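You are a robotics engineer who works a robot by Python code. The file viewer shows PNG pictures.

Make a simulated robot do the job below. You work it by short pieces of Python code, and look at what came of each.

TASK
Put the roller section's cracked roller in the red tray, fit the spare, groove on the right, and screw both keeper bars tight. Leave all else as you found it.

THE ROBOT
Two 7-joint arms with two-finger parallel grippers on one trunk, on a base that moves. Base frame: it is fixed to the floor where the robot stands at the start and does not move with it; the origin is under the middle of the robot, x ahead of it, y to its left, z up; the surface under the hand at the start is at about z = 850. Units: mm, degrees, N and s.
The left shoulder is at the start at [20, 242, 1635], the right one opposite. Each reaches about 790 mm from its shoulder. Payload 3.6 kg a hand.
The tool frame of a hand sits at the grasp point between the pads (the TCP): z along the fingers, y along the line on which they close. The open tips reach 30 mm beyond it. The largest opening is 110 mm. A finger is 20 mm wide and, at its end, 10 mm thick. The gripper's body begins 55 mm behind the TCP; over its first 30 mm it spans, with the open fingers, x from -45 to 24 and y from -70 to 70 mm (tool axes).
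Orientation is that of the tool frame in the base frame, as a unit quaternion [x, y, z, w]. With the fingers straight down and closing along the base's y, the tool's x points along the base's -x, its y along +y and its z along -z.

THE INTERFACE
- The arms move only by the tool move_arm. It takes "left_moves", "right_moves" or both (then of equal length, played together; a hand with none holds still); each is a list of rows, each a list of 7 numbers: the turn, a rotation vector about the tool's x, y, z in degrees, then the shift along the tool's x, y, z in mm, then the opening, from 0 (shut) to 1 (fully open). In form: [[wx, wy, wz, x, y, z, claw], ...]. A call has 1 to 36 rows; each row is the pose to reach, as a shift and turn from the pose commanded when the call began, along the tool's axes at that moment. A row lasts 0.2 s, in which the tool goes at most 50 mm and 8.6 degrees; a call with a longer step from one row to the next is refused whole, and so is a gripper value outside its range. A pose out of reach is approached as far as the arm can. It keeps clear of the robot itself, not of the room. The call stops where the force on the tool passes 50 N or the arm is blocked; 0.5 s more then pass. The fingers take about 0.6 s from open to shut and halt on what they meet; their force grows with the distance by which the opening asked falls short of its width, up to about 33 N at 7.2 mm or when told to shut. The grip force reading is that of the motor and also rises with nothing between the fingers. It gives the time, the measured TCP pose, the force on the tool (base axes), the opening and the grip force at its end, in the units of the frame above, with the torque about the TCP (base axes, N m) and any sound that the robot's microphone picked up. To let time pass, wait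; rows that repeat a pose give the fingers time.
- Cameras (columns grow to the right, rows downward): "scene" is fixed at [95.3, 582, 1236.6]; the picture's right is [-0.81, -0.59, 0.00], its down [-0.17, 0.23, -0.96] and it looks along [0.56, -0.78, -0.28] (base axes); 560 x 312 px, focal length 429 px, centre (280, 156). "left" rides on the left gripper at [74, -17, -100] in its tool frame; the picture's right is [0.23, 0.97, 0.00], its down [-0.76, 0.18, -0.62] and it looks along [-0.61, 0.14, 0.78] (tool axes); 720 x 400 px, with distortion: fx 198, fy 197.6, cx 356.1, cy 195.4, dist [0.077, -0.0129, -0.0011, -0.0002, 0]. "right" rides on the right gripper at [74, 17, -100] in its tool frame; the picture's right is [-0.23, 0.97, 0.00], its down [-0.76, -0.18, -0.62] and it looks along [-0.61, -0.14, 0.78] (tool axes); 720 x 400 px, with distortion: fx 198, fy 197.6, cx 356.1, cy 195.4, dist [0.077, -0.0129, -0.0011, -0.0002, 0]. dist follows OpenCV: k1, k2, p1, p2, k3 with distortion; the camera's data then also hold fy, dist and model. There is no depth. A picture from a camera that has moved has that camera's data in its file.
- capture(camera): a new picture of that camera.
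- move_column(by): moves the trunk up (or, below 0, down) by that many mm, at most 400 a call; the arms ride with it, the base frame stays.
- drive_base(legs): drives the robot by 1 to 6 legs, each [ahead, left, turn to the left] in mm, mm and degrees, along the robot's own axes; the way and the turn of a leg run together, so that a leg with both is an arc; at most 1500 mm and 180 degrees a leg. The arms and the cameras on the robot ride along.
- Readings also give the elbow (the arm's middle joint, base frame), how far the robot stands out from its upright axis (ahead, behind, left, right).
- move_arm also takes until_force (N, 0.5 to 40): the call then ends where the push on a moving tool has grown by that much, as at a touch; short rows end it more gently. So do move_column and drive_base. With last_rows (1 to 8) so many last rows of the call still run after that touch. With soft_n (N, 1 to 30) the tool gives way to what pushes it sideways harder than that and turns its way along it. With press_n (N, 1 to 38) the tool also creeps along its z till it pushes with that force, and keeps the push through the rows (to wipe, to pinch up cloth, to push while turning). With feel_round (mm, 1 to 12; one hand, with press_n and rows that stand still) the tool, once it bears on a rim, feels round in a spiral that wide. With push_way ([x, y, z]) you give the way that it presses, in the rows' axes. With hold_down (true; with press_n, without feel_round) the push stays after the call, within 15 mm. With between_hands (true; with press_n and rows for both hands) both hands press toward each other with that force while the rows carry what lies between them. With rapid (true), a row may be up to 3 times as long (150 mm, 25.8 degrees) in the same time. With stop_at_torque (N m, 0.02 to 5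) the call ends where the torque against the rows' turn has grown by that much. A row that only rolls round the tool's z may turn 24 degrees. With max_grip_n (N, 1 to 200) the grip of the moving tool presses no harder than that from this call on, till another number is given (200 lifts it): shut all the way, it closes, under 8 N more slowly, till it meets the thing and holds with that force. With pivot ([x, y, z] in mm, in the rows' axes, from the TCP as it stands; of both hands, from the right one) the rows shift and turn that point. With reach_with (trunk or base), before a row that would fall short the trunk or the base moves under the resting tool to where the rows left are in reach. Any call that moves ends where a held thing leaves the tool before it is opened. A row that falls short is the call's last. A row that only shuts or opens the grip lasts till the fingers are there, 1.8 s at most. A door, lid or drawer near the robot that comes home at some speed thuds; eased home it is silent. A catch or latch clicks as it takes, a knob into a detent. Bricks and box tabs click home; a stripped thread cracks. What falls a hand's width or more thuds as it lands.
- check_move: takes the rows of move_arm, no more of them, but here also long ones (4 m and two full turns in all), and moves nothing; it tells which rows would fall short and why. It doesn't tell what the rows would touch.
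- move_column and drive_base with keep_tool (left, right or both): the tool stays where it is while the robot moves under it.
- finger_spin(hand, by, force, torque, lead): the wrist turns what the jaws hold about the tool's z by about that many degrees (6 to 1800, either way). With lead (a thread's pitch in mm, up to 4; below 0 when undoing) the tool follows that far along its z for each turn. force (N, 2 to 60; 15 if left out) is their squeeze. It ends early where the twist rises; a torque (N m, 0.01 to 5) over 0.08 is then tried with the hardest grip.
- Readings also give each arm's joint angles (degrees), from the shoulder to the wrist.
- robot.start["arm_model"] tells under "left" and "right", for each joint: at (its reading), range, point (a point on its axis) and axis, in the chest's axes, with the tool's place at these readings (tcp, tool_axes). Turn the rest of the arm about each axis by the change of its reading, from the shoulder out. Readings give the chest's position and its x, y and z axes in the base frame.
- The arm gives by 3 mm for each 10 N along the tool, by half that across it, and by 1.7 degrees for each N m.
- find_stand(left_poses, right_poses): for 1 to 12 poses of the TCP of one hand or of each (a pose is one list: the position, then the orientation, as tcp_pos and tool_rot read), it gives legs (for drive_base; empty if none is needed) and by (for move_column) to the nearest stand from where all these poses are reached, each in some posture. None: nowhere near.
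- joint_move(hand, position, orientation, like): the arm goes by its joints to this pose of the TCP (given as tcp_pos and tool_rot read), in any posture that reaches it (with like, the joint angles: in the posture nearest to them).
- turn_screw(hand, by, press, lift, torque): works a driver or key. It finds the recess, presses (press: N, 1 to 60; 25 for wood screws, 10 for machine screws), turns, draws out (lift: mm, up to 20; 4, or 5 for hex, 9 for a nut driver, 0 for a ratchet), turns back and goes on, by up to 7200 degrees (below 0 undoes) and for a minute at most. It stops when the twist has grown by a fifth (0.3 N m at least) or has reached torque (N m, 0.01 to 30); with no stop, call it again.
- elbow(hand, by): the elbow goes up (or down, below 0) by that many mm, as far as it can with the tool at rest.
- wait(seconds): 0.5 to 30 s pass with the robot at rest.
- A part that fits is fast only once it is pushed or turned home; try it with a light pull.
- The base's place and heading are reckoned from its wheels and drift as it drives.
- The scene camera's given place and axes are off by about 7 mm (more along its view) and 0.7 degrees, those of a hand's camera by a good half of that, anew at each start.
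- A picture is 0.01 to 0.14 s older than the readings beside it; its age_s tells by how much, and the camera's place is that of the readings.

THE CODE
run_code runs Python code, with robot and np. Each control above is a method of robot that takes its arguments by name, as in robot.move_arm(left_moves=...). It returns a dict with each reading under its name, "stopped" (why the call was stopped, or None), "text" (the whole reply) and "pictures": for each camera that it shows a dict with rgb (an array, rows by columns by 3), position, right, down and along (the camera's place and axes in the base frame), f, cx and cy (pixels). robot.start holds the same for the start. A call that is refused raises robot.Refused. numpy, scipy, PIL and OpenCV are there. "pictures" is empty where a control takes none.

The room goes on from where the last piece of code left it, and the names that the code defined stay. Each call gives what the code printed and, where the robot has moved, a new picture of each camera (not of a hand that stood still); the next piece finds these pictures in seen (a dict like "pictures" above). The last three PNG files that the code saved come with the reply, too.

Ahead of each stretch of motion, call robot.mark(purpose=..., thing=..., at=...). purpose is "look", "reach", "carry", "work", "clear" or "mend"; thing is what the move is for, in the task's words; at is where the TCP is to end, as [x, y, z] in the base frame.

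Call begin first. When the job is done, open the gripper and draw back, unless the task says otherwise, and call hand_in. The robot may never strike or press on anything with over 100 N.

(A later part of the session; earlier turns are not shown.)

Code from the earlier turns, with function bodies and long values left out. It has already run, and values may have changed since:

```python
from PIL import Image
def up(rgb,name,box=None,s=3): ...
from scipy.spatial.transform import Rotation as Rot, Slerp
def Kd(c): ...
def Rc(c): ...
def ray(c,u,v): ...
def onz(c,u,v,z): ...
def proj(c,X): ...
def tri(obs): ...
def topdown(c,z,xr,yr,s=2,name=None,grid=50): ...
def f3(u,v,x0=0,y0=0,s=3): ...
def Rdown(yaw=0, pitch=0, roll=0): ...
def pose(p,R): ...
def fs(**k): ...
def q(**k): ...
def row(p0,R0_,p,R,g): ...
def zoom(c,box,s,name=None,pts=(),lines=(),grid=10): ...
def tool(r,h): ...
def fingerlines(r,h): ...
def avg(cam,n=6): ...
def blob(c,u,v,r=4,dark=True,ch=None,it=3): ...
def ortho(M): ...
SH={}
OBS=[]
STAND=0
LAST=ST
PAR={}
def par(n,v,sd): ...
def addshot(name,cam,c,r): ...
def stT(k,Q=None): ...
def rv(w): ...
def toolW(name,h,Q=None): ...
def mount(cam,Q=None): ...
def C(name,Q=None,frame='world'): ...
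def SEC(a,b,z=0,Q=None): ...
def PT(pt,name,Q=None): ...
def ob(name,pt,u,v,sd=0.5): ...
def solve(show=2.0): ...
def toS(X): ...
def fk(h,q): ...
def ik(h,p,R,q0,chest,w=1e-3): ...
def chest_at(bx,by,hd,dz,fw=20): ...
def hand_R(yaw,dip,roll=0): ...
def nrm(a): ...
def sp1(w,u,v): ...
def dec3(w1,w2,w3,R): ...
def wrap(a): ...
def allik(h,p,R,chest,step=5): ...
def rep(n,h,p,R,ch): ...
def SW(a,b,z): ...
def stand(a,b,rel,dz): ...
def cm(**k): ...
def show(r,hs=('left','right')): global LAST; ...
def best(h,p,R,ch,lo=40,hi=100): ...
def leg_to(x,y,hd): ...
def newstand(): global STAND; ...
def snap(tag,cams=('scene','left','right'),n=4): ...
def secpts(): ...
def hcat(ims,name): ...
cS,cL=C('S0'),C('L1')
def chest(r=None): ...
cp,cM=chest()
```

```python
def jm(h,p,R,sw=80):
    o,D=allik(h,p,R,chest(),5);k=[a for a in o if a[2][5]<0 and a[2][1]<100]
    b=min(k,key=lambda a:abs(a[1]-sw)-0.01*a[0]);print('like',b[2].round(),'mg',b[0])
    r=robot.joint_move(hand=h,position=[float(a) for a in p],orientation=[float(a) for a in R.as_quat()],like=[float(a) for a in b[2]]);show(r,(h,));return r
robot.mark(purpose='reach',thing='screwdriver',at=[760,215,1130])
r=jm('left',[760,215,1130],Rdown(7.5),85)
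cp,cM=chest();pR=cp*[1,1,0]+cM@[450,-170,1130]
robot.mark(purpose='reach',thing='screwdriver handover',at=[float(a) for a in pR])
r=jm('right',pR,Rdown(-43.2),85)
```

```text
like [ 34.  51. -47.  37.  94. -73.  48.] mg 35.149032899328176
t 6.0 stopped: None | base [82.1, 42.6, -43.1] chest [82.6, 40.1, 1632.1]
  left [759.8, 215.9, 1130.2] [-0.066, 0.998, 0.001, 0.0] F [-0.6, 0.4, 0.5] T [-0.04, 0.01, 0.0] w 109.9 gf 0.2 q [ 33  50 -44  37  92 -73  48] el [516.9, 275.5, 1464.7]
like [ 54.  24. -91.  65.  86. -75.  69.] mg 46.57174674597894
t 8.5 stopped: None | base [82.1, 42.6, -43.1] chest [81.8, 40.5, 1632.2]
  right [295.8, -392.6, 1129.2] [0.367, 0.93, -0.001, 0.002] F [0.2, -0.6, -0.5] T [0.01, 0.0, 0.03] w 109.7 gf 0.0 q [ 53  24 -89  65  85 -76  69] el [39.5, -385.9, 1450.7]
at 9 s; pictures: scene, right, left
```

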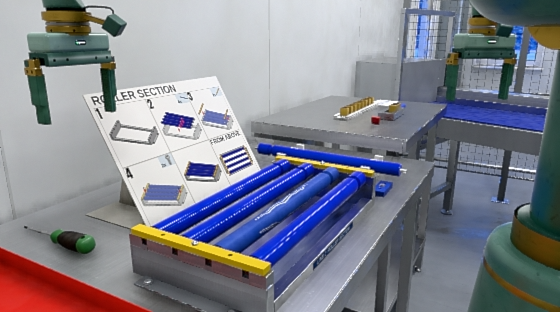

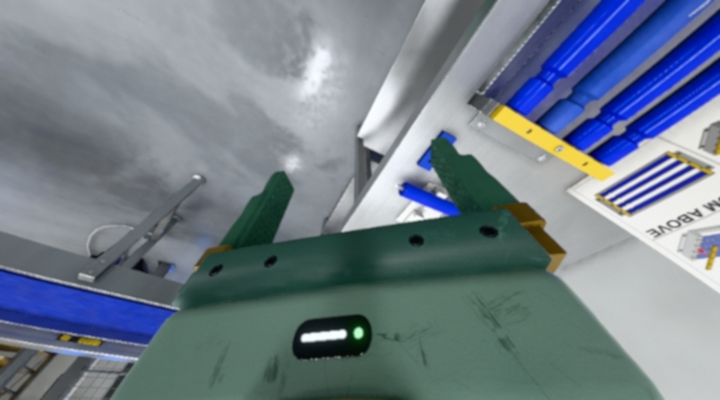

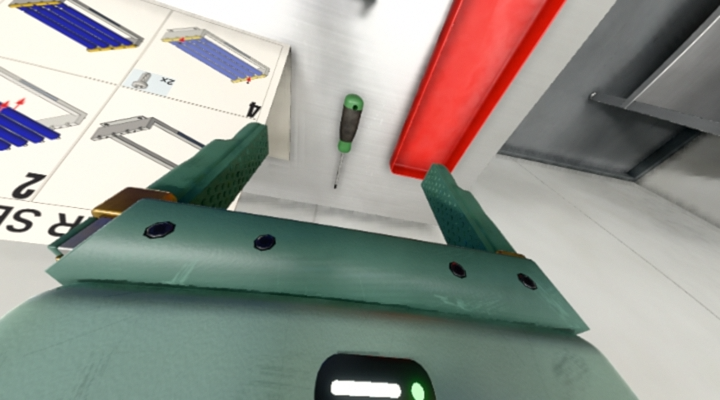

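```python
snap(2)
robot.mark(purpose='reach',thing='screwdriver',at=[845,228,883])
r=robot.move_column(by=-400,keep_tool='both');show(r);print(r['chest axes'],r['stands out'])
hcat([zoom(C('L2'),(315,85,385,200),9),np.ascontiguousarray(zoom(C('L2'),(120,15,290,105),6,grid=0)[::-1,::-1])],'a.png')
zoom(C('R2'),(390,85,630,225),7,'b.png',pts=secpts())
zoom(C('S2'),(10,0,140,130),8,'c.png',pts=[PT(('gh','left',a),'S2') for a in(1,-1,2,-2)])
```

```text
t 15.2 stopped: None | base [82.1, 42.6, -43.1] chest [111.3, 12.6, 1231.9]
  left [759.9, 215.7, 1130.1] [-0.065, 0.998, 0.001, 0.0] F [0.2, 0.1, 0.2] T [-0.02, 0.0, 0.02] w 109.9 gf 0.1 q [  58   86  -32   86  141 -141  103] el [534.3, 372.2, 1226.9]
  right [295.5, -392.8, 1130.4] [0.367, 0.93, -0.002, 0.001] F [0.3, -0.5, -0.8] T [0.03, 0.01, -0.02] w 109.7 gf 0.0 q [ 106   40  -86  106  142 -121  108] el [21.7, -479.3, 1273.7]
[[0.7251, -0.6796, -0.1112], [0.6839, 0.7296, -0.0002], [0.0812, -0.0759, 0.9938]] [506.0, 325.0, 649.0, 484.0]
at 15 s; pictures: scene, a.png, b.png, c.png
```

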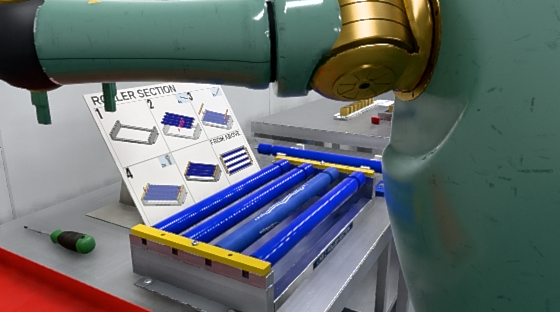

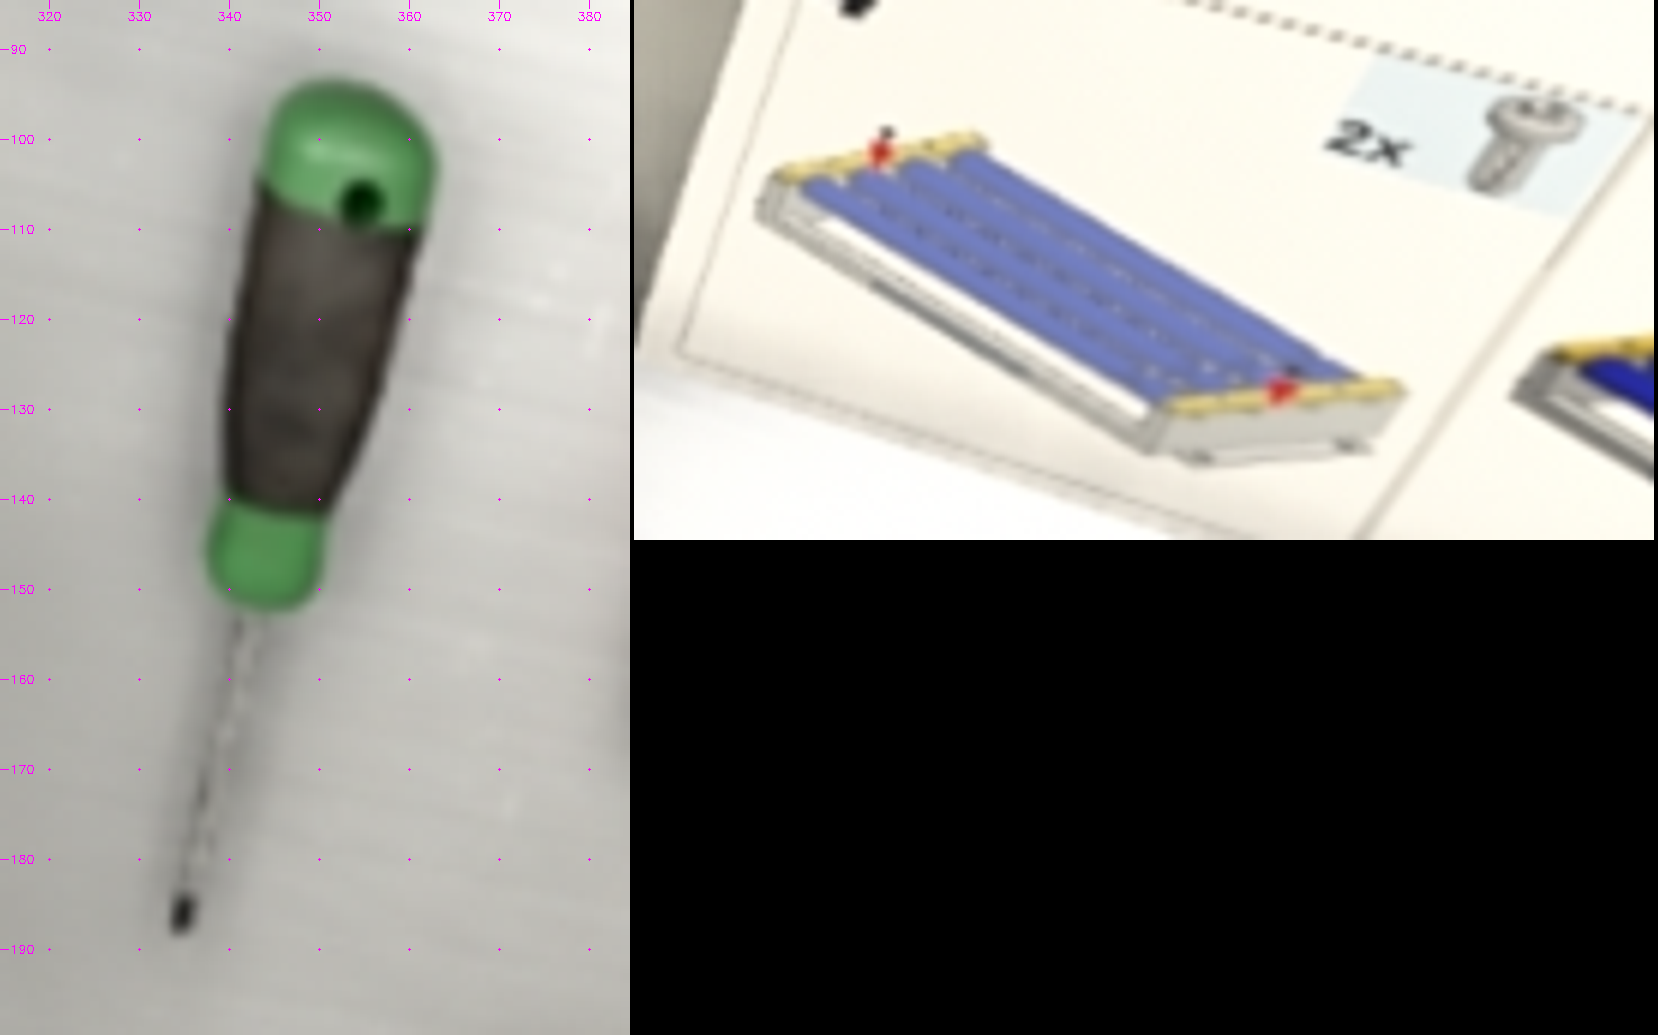

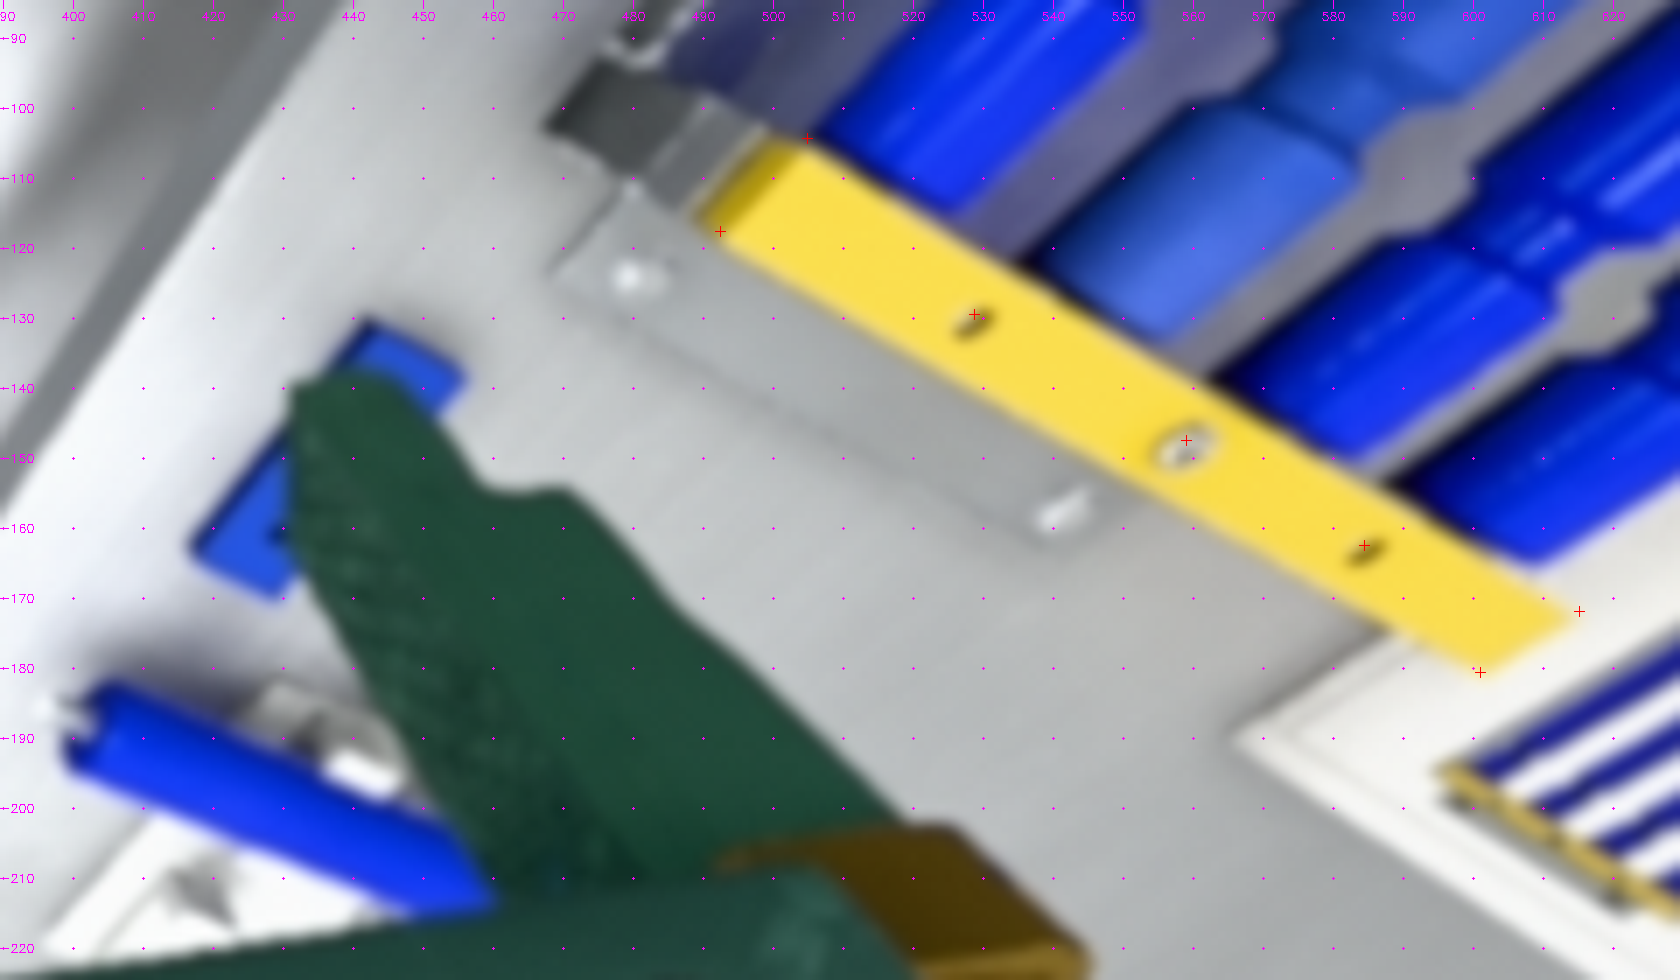

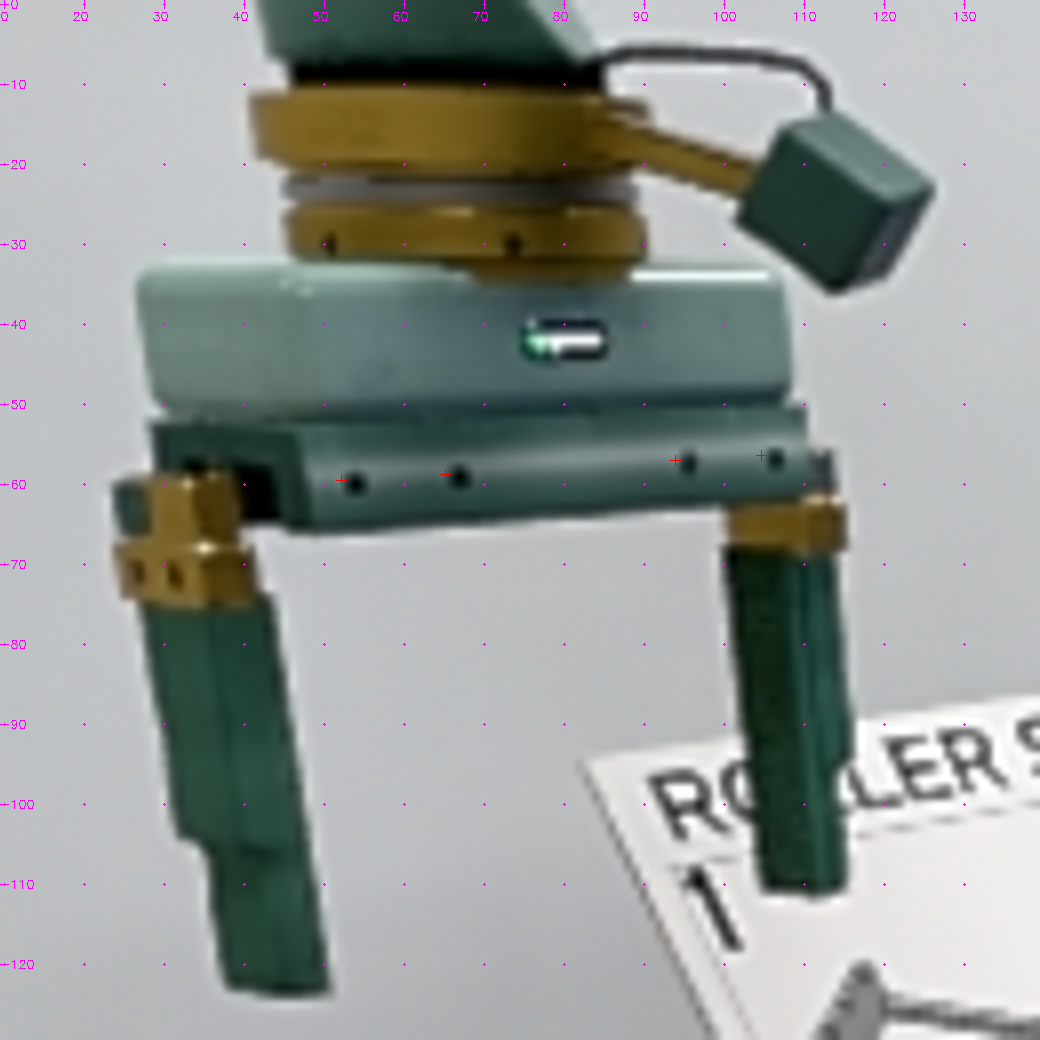

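```python
ob('R2',('hole',-1,-1),528.7,130.8,.4);ob('R2',('hole',-1,1),584.6,163.3,.4);ob('R2',('screw',-1),558.8,148.3,.7)
ob('R2',('corner',-1,-1,1),505,105.3,1);ob('R2',('corner',-1,-1,-1),492,119,1);ob('R2',('corner',-1,1,1),615,172.7,1);ob('R2',('corner',-1,1,-1),601,181.7,1)
for k,(u,v) in zip((2,1,-1,-2),[(54,59.8),(67,58.9),(95.5,57.4),(106.4,56.8)]): ob('S2',('gh','left',k),*blob(C('S2'),u,v,2.5),.35)
par('p_dtip',[974,220,854],20);par('p_hang',[790,205,880],20)
ob('S0',('free','dtip'),*f3(218,308,10,205,14),.4);ob('L1',('free','dtip'),589.2,197.5,.4);ob('L2',('free','dtip'),334.8,186.1,.4)
ob('S0',('free','hang'),*f3(1018,452,10,205,14),.4);ob('L1',('free','hang'),599.3,145,.5);ob('L2',('free','hang'),354.7,107.2,.3)
solve()
cL=C('L2');T=PAR['p_dtip']
B=tri([(C('S0'),*f3(1060,550,10,205,14)),(C('L1'),590.3,143.5),(cL,353.3,102.5)]);print(B);B=B[0]
dd=nrm(T-B);print('dir',dd,np.degrees(np.arctan2(dd[1],dd[0])),np.degrees(np.arcsin(dd[2])))
def online(c,u,v,p,d):
    o,r=ray(c,u,v);s=np.linalg.lstsq(np.array([d,-r]).T,o-p,rcond=None)[0];n=nrm(np.cross(d,r));return np.array([s[0],(o-p)@n])
for u,v in[(353,93.3),(343.5,103),(363,104),(341.5,115),(359.5,117),(339.3,128),(356,130),(339.7,139),(351.3,141),(337.4,146),(350.2,147),(343,152.5),(334.6,188.4)]:
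    print(u,v,online(cL,u,v,B,dd))
```

```text
cam_scene [-0.05 -0.55 -0.02  1.15 -3.24 15.06] +- [0.11 0.1  0.06 1.23 1.42 0.95]
cam_left [ 0.46 -0.33  0.25  1.95  2.68 11.83] +- [0.11 0.09 0.08 0.19 0.38 0.55]
cam_right [ 0.07  0.04  0.19  0.37 -0.06 -3.9 ] +- [0.14 0.09 0.08 0.22 0.42 0.58]
sec [563.01 -58.15   5.96 929.19] +- [0.79 0.69 0.1  0.74]
dim [ 64.04 232.11 125.24   9.76   2.56] +- [0.19 0.34 0.36 0.23 0.43]
gh [ 22.76  25.04  45.63 -62.48   9.21] +- [0.39 0.15 0.23 0.52 0.3 ]
st1 [ 0.57 -0.96 -1.59] +- [0.62 1.15 0.11]
p_dtip [976.   222.24 853.74] +- [1.98 1.23 1.38]
p_hang [792.44 206.64 879.34] +- [1.26 0.94 1.11]
cost 23.9636417176548 89
(array([791.37, 203.23, 865.63]), array([1.11, 2.21, 1.37]))
dir [ 0.99  0.1  -0.06] 5.880757341618549 -3.665307582317701
353 93.3 [-14.55  -3.12]
343.5 103 [  3.33 -15.24]
363 104 [-3.46 16.55]
341.5 115 [ 23.2  -14.95]
359.5 117 [18.36 16.1 ]
339.3 128 [ 46.82 -14.65]
356 130 [42.41 15.62]
339.7 139 [ 67.73 -10.18]
351.3 141 [65.74 11.99]
337.4 146 [ 83.17 -11.96]
350.2 147 [78.5  12.64]
343 152.5 [94.4   1.31]
334.6 188.4 [192.29   0.26]
at 15 s; pictures: none, as the robot has not moved
```

```python
from scipy.ndimage import gaussian_filter1d
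def W2O(p,R):
    M,t=stT(STAND);return M.T@(np.array(p,float)-t),Rot.from_matrix(M.T)*R
def O2W(p,R):
    M,t=stT(STAND);return M@np.array(p,float)+t,Rot.from_matrix(M)*R
def now(h): return O2W(*tool(LAST,h))
GR={'left':1.0,'right':1.0}
def path(h,wps,g=None,v=38,w=7.0,n=None,rnd=18,gspan=(0,0.8),start=None):
    p0,R0_=start or now(h);ps=np.array([p0]+[a[0] for a in wps],float);Rs=Rot.concatenate([R0_]+[a[1] for a in wps])
    c=np.maximum(np.maximum(np.linalg.norm(np.diff(ps,axis=0),axis=1)/v,np.degrees((Rs[:-1].inv()*Rs[1:]).magnitude())/w),1e-3)
    s=np.concatenate([[0],np.cumsum(c)]);u=np.linspace(0,s[-1],600)
    X=np.stack([np.interp(u,s,ps[:,i]) for i in range(3)],1);Qs=Slerp(s,Rs)(u).as_quat()
    for i in range(1,len(Qs)):
        if Qs[i]@Qs[i-1]<0: Qs[i]*=-1
    if len(wps)>1 and rnd:
        sg=min(rnd/v/(u[1]-u[0]),120)
        sm=lambda A:gaussian_filter1d(np.pad(A,((590,590),(0,0)),mode='reflect',reflect_type='odd'),sg,axis=0)[590:-590]
        X,Qs=sm(X),sm(Qs)
    n=n or max(1,int(np.ceil(s[-1]+(1.3 if s[-1]>1.5 else 0))))
    vel=np.minimum(1,np.minimum(np.arange(n)+1,n-np.arange(n))*0.42);f=np.cumsum(vel)/vel.sum()
    g0=GR[h];g=g0 if g is None else g;rows=[]
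    for a in f:
        i=int(round(a*599));k=np.clip((a-gspan[0])/(gspan[1]-gspan[0]),0,1)
        rows.append(row(p0,R0_,X[i],Rot.from_quat(Qs[i]),float(np.clip(g0+(g-g0)*k,0,1))))
    return rows
def play(check=True,**k):
    mv={a:b for a,b in k.items() if a.endswith('_moves')}
    if check:
        t=robot.check_move(**mv)['text']
        if not t.startswith('every row'): print('NOT MOVED:',t);raise RuntimeError('check failed')
    r=robot.move_arm(**k);hs=[a[:-6] for a in mv]
    for h in hs: GR[h]=mv[h+'_moves'][-1][6]
    show(r,hs)
    for h in hs:
        p,R=now(h);print('  world',h,p,'sec',toS(p),'ypr',(R*Rot.from_quat([0,1,0,0]).inv()).as_euler('ZYX',degrees=True))
    return r
def go(h,wps,g=None,kw={},**k): return play(**{h+'_moves':path(h,wps,g,**k)},**kw)
DB,DD=B.copy(),dd.copy();DB[1]+=0.5
G=DB+52*DD;G[2]=882.5;print(G)
def mark(pu,th,p): robot.mark(purpose=pu,thing=th,at=[float(a) for a in W2O(p,Rdown())[0]])
mark('reach','screwdriver',G)
cm(left_moves=path('left',[(G+[0,0,60],Rdown(5.9)),(G,Rdown(5.9))],0.5))
r=go('left',[(G+[0,0,50],Rdown(5.9))],0.5)
snap(3,('left','scene'))
DL=[[DB-14*DD,DB+192*DD]]
def toollines(name,h):
    p,R=toolW(name,h);w=SH[name]['g'][h]/2
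    return [p+np.array([[10,s*w,-40],[10,s*w,30],[-10,s*w,30],[-10,s*w,-40]])@R.T for s in(1,-1)]
zoom(C('L3'),(260,10,460,250),4,'a.png',lines=DL+toollines('L3','left'),pts=[DB+52*DD,PAR['p_hang']])
zoom(C('S3'),(0,150,140,270),8,'b.png',lines=DL+toollines('S3','left'))
```

```text
[842.99 209.04 882.5 ]
every row is in reach
t 17.7 stopped: None | base [82.1, 42.6, -43.1] chest [111.0, 12.8, 1232.0]
  left [836.1, 229.3, 933.1] [-0.066, 0.998, 0.002, 0.001] F [0.4, -0.3, -0.1] T [-0.01, 0.02, 0.02] w 54.2 gf 0.2 q [  46   68  -33   56  105 -106   64] el [557.4, 314.7, 1144.8]
  extra {"left joints allow a turn about the tool's z of": [230.0, -110.0]}
  world left [842.75 207.79 933.1 ] sec [305.84 235.47 933.1 ] ypr [ 5.97 -0.13  0.22]
at 18 s; pictures: scene, left, a.png, b.png
```

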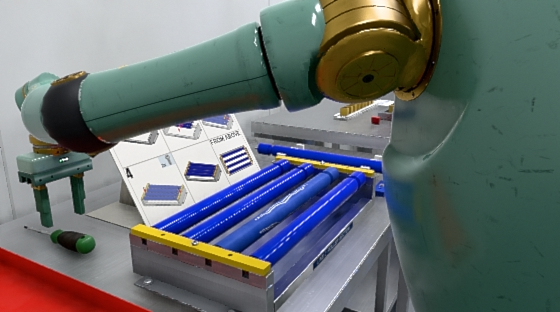

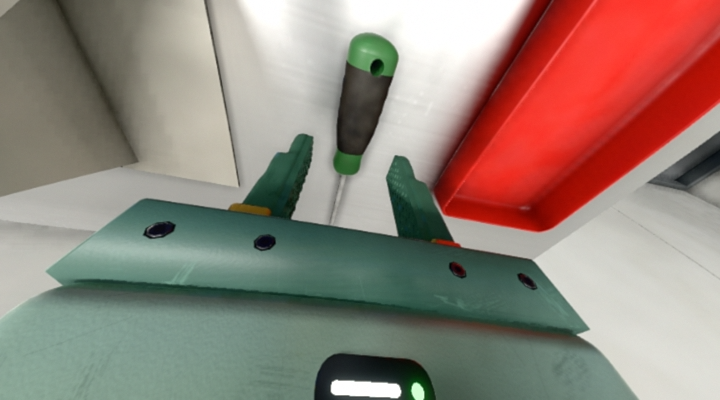

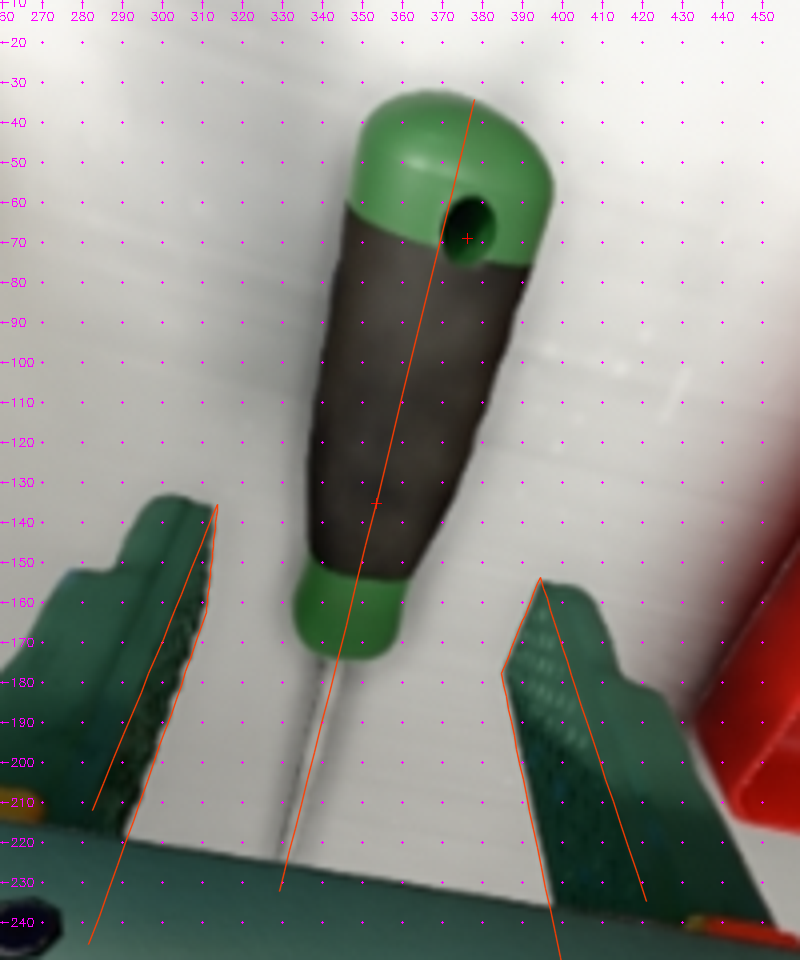

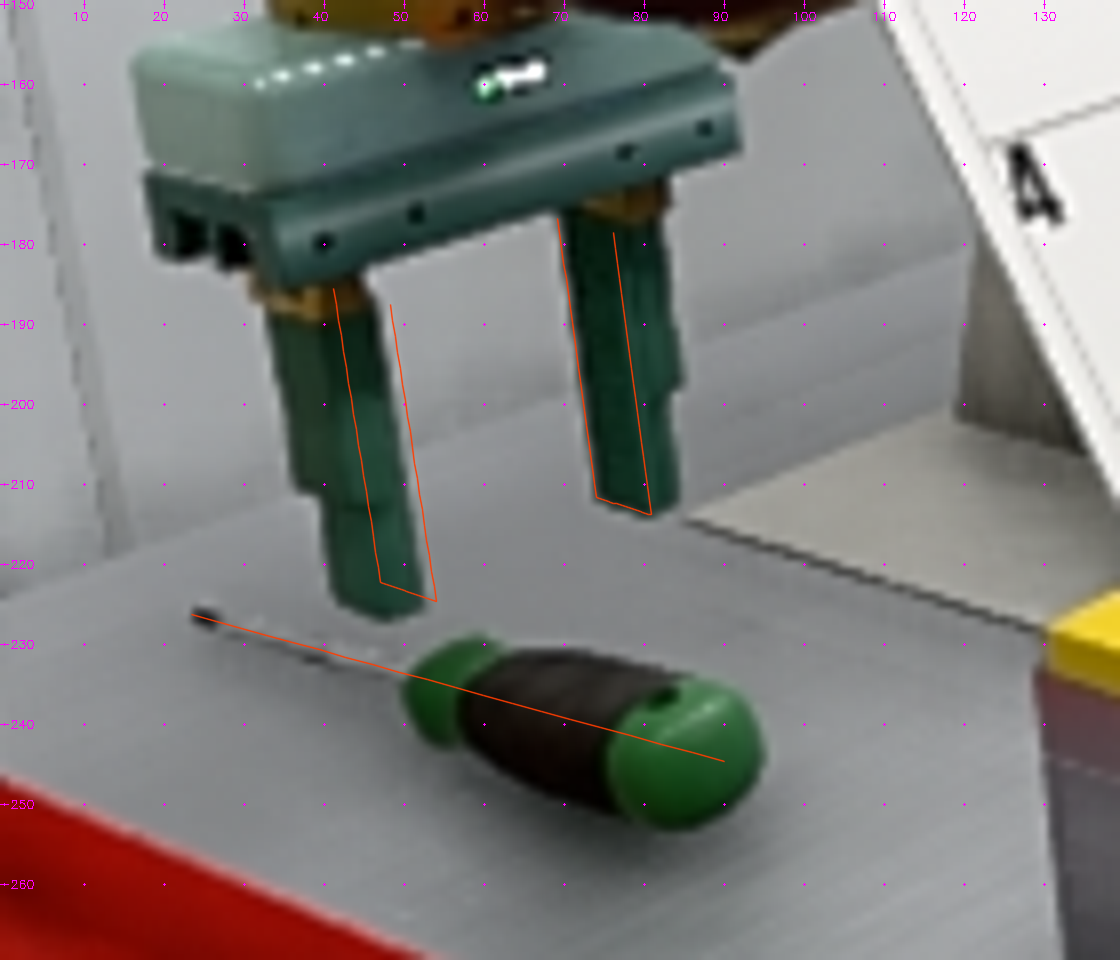

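```python
ob('L3',('free','hang'),376.3,67.2,.6)
for k,(u,v) in zip((2,1,-1,-2),[(40,179.7),(51.6,176.3),(77.8,168.5),(87.6,165.5)]): ob('S3',('gh','left',k),*blob(C('S3'),u,v,2.5),.35)
def grip(h,g,**k): return play(check=False,**{h+'_moves':[[0,0,0,0,0,0,g]]},**k)
G=DB+50*DD+[0,-0.4,0];G[2]=882.5
r=go('left',[(G,Rdown(5.9))],v=20)
if not r['stopped'] and abs(r['left_wrist_force'][2])<8:
    r=grip('left',0);DRV_PICK=now('left')
    snap(4,('left','scene'))
    mark('carry','screwdriver',G+[-30,0,120])
    r=go('left',[(G+[0,0,50],Rdown(5.9)),(G+[-40,-10,130],Rdown(5.9))])
    snap(5,('left','scene'))
    hcat([zoom(C('L4'),(280,0,460,250),4,lines=DL+toollines('L4','left')),zoom(C('L5'),(280,0,460,250),4)],'a.png')
    zoom(C('S5'),(0,100,160,240),8,'b.png',lines=toollines('S5','left'))
```

```text
t 19.0 stopped: None | base [82.1, 42.6, -43.1] chest [110.9, 12.8, 1232.0]
  left [835.2, 229.9, 881.6] [-0.066, 0.998, -0.004, -0.001] F [0.4, -0.7, -0.6] T [0.02, 0.0, 0.02] w 54.2 gf 0.1 q [ 44  64 -33  49 100 -98  57] el [557.8, 299.7, 1122.4]
  extra {"left joints allow a turn about the tool's z of": [230.0, -110.0]}
  world left [841.87 208.42 881.6 ] sec [305.02 236.19 881.6 ] ypr [ 5.97  0.14 -0.45]
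t 20.0 stopped: None | base [82.1, 42.6, -43.1] chest [111.1, 12.8, 1232.0]
  left [835.0, 229.9, 881.1] [-0.066, 0.998, -0.003, -0.002] F [0.7, 0.2, -0.1] T [-0.02, 0.01, 0.03] w 31.2 gf 33.3 q [ 43  64 -33  50 100 -98  57] el [557.8, 299.7, 1122.4]
  extra {'left_mean force': [-0.23, -0.15, 0.08], 'right_mean force': [0.17, -0.08, 0.08], "left joints allow a turn about the tool's z of": [230.0, -110.0]}
  world left [841.67 208.43 881.1 ] sec [304.83 236.21 881.1 ] ypr [ 5.97  0.25 -0.33]
t 21.6 stopped: None | base [82.1, 42.6, -43.1] chest [110.9, 12.9, 1232.0]
  left [794.9, 219.0, 1014.2] [-0.066, 0.998, -0.001, 0.002] F [-0.3, -0.6, -0.2] T [0.01, 0.02, 0.03] w 31.2 gf 33.0 q [  42   82  -32   77  119 -113   80] el [541.1, 361.9, 1194.8]
  extra {"left joints allow a turn about the tool's z of": [260.0, -90.0]}
  world left [ 801.28  198.64 1014.2 ] sec [ 263.64  230.68 1014.2 ] ypr [ 5.97 -0.22 -0.13]
at 22 s; pictures: scene, left, a.png, b.png
```

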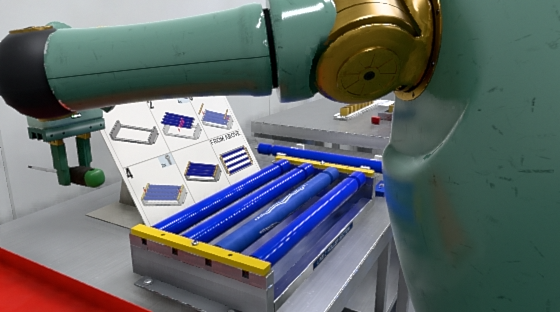

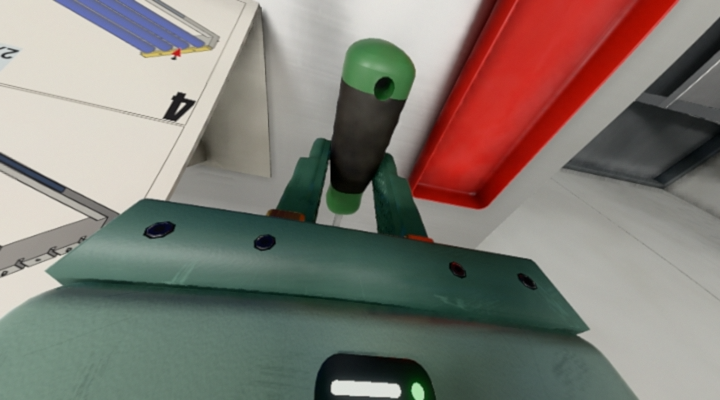

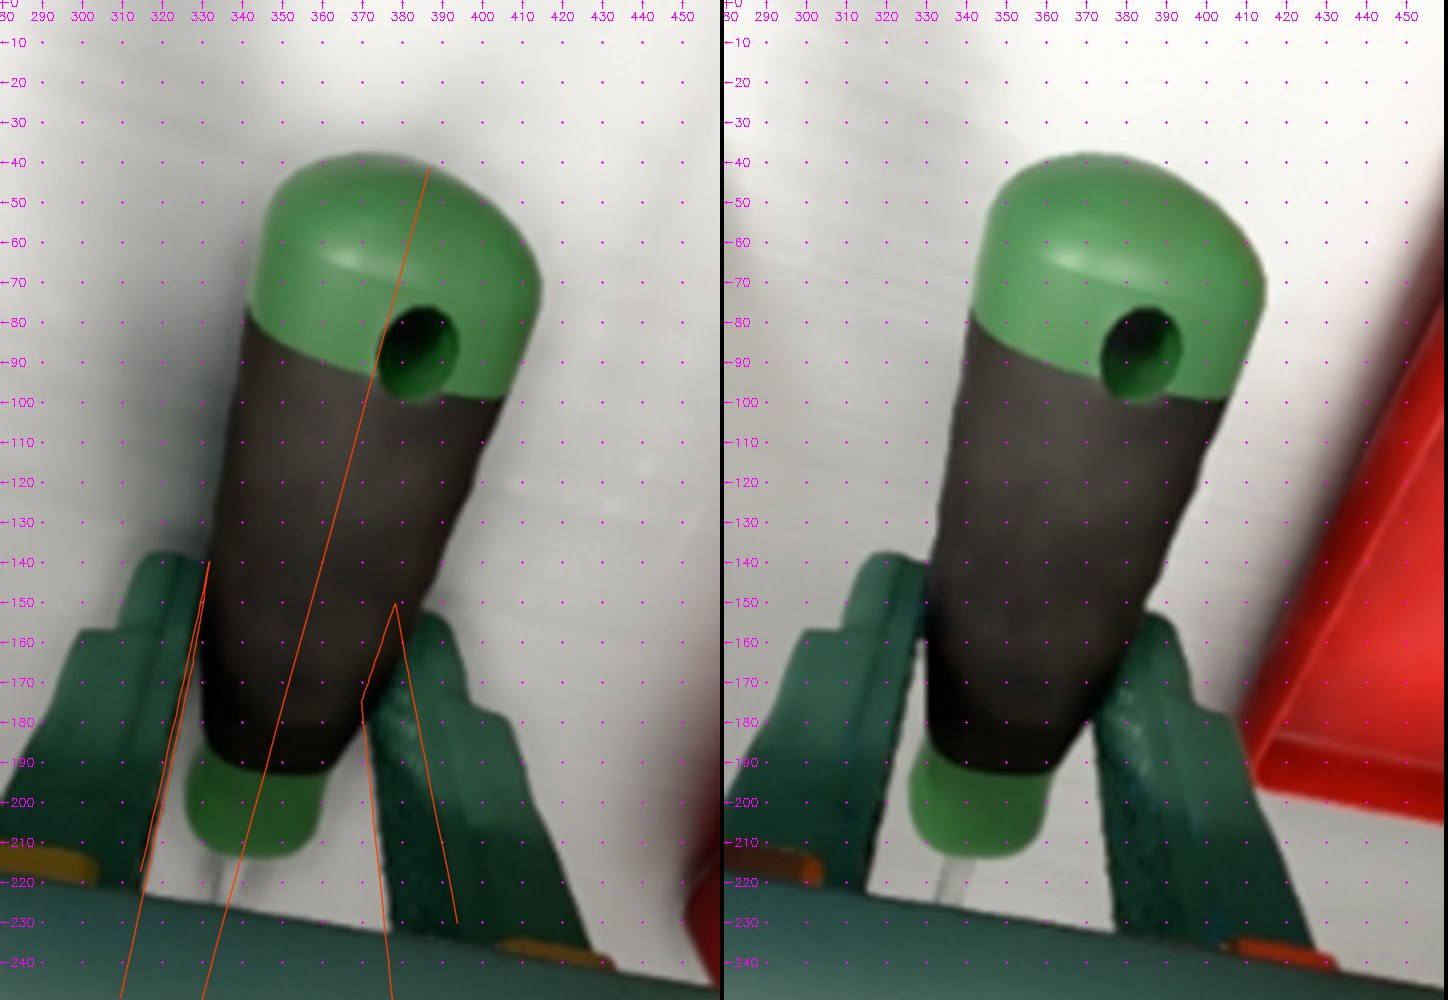

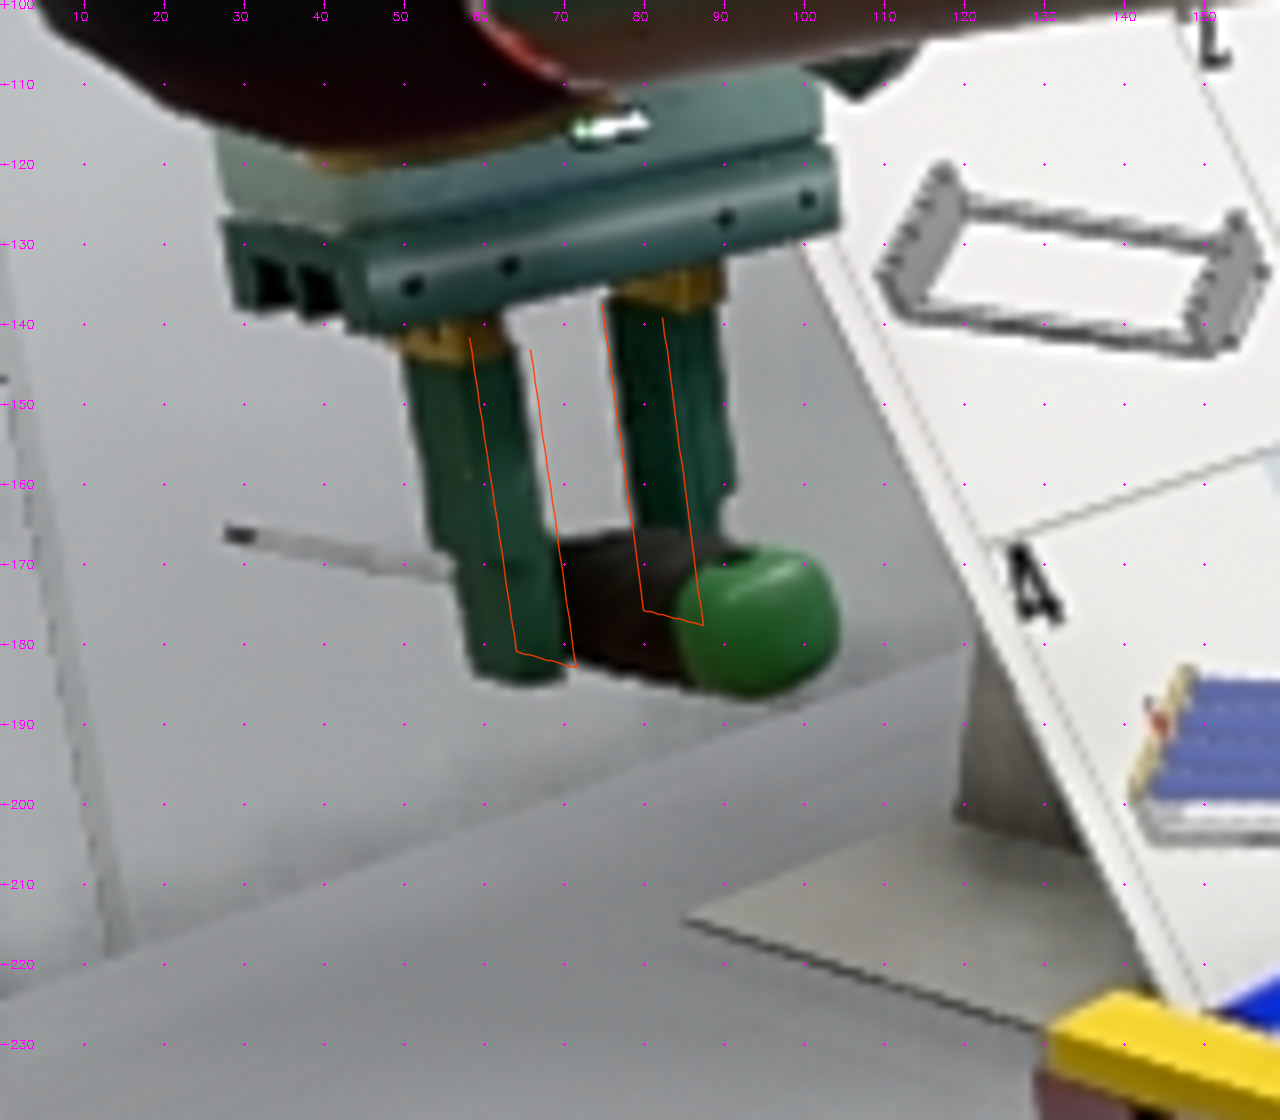

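```python
p4,R4=toolW('L4','left');dB=R4.T@(DB-p4);dDir=R4.T@DD;print(dB,dDir)
def RB(x,y,z):
    bx,by,hd=LAST['robot x, y, heading'];return O2W(np.array([bx,by,0])+rv([0,0,hd])@[x,y,z],Rdown())[0]
def HD(): return LAST['robot x, y, heading'][2]+PAR['st%d'%STAND][2]
pH=RB(500,30,1110);RH=hand_R(HD()+95,86.5,0)
rows=path('left',[(np.array([690,150,1080.]),hand_R(15,20,0)),(pH,RH)])
print(len(rows))
mark('carry','screwdriver',pH)
r=play(left_moves=rows)
```

```text
[50.04  0.52 16.1 ] [-1.   -0.    0.06]
18
t 26.3 stopped: None | base [82.1, 42.6, -43.1] chest [110.9, 12.6, 1231.8]
  left [465.9, -277.6, 1107.7] [-0.319, 0.656, -0.299, -0.616] F [0.6, 0.1, -0.9] T [0.03, 0.02, -0.02] w 31.2 gf 33.2 q [ 46  29 -37  99 129 -60 139] el [530.2, 142.0, 1025.8]
  extra {"left joints allow a turn about the tool's z of": [340.0, -60.0]}
  world left [ 458.61 -288.62 1107.7 ] sec [-127.76 -218.39 1107.7 ] ypr [50.89 86.38  0.65]
at 26 s; pictures: scene, left
```

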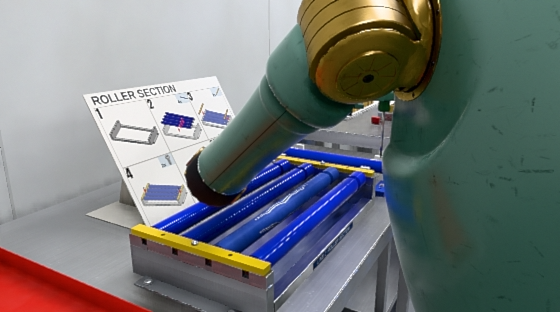

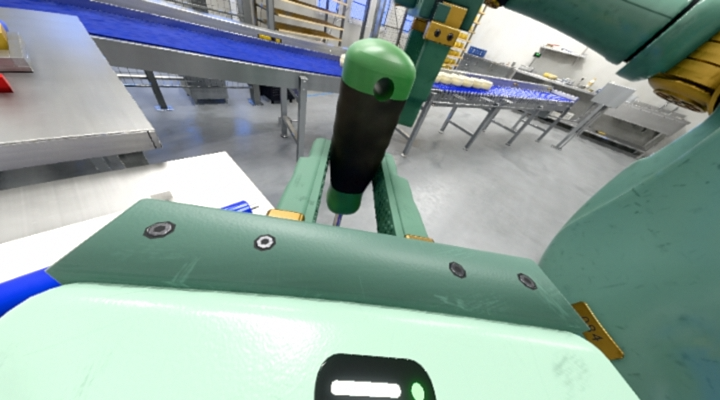

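```python
mark('carry','screwdriver',[570,160,1108])
r=robot.drive_base(legs=[[0,0,55]]);show(r);newstand()
snap(6)
zoom(C('R6'),(0,0,720,280),2,'a.png',pts=secpts(),grid=20)
```

```text
t 29.2 stopped: None | base [82.5, 39.5, 10.8] chest [121.8, 48.3, 1231.4]
  left [566.0, 163.1, 1108.1] [0.581, -0.441, 0.545, 0.414] F [0.1, 0.0, -1.0] T [0.05, -0.01, -0.01] w 31.2 gf 32.7 q [ 46  29 -37  99 129 -60 139] el [266.3, 462.0, 1026.4]
  right [557.6, -42.3, 1129.5] [-0.095, 0.995, 0.0, 0.002] F [-0.2, 0.8, 0.2] T [0.01, -0.02, 0.0] w 109.7 gf 0.1 q [ 106   40  -86  106  142 -121  108] el [465.3, -314.6, 1275.3]
at 29 s; pictures: scene, right, left, a.png
```

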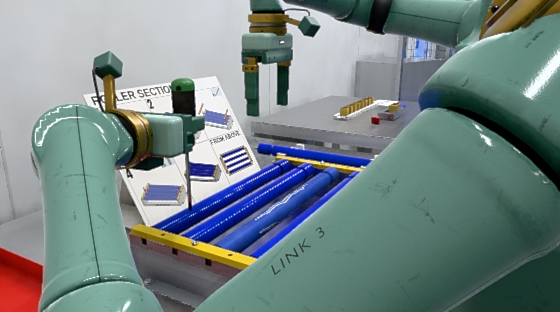

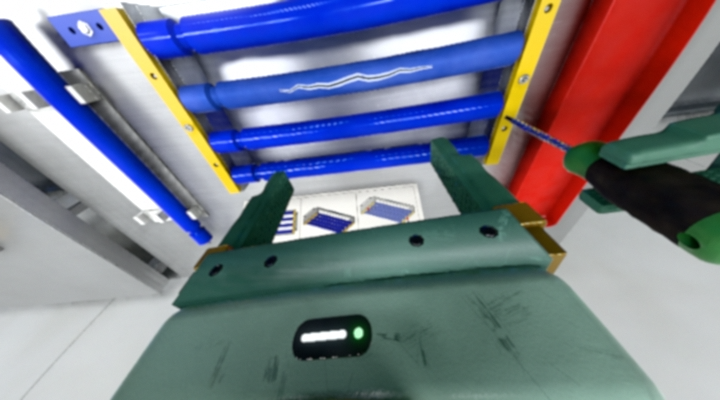

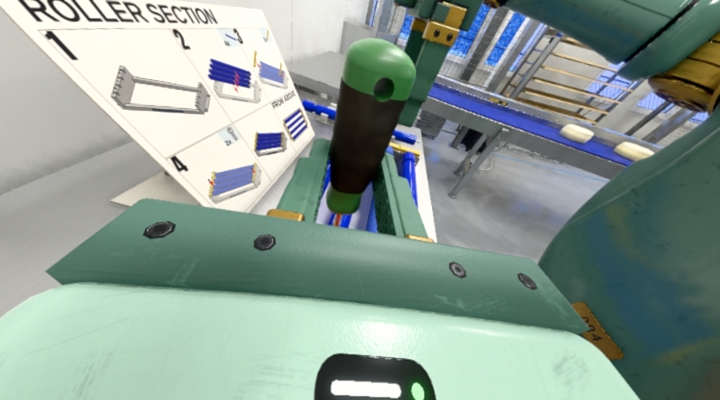

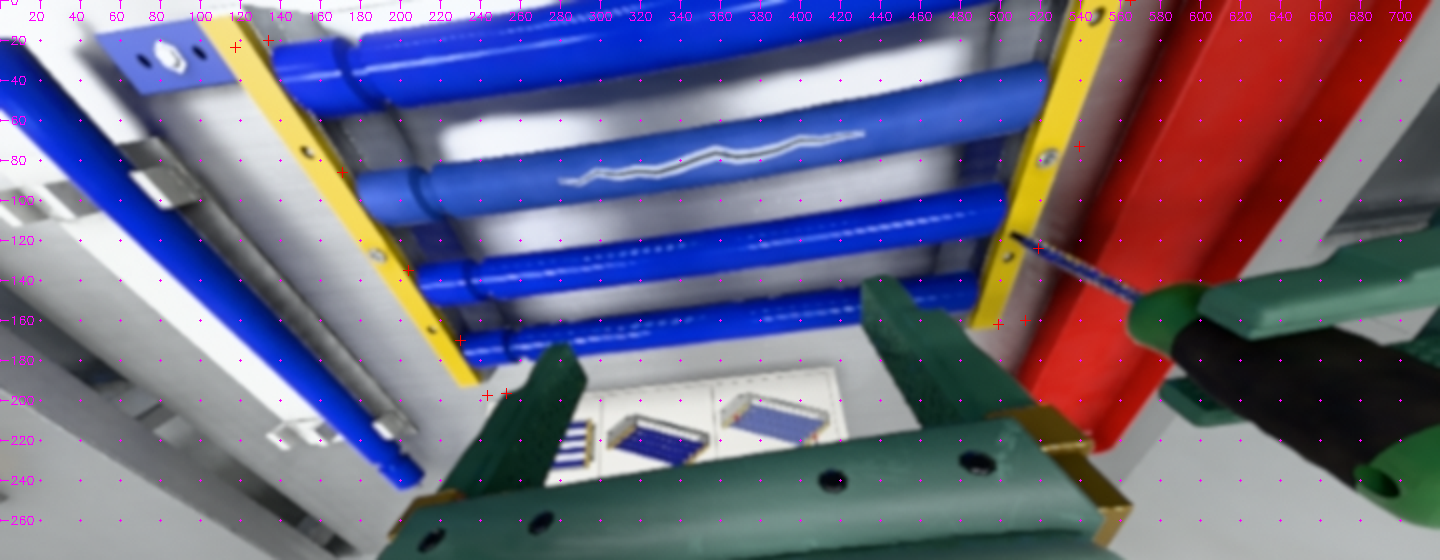

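```python
def tiles(name,uvs,out,r=12,s=14,pts=(),lines=(),per=4):
    c=C(name);H,W=c['rgb'].shape[:2];ims=[]
    for u,v in uvs:
        u=int(np.clip(round(u),r,W-r));v=int(np.clip(round(v),r,H-r));ims.append(np.pad(zoom(c,(u-r,v-r,u+r,v+r),s,pts=pts,lines=lines,grid=5),((0,4),(0,4),(0,0))))
    while len(ims)%per: ims.append(ims[0]*0)
    im=np.vstack([np.hstack(ims[i:i+per]) for i in range(0,len(ims),per)])
    if out: Image.fromarray(im).save(out)
    return im
tiles('R6',[(153.5,75.5),(188.5,127.5),(215.5,164.5),(549,8),(523.5,78.5),(504,124),(688,241),(235,190)],'a.png')
zoom(C('S6'),(160,20,310,220),6,'b.png')
```

```text
at 29 s; pictures: a.png, b.png
```

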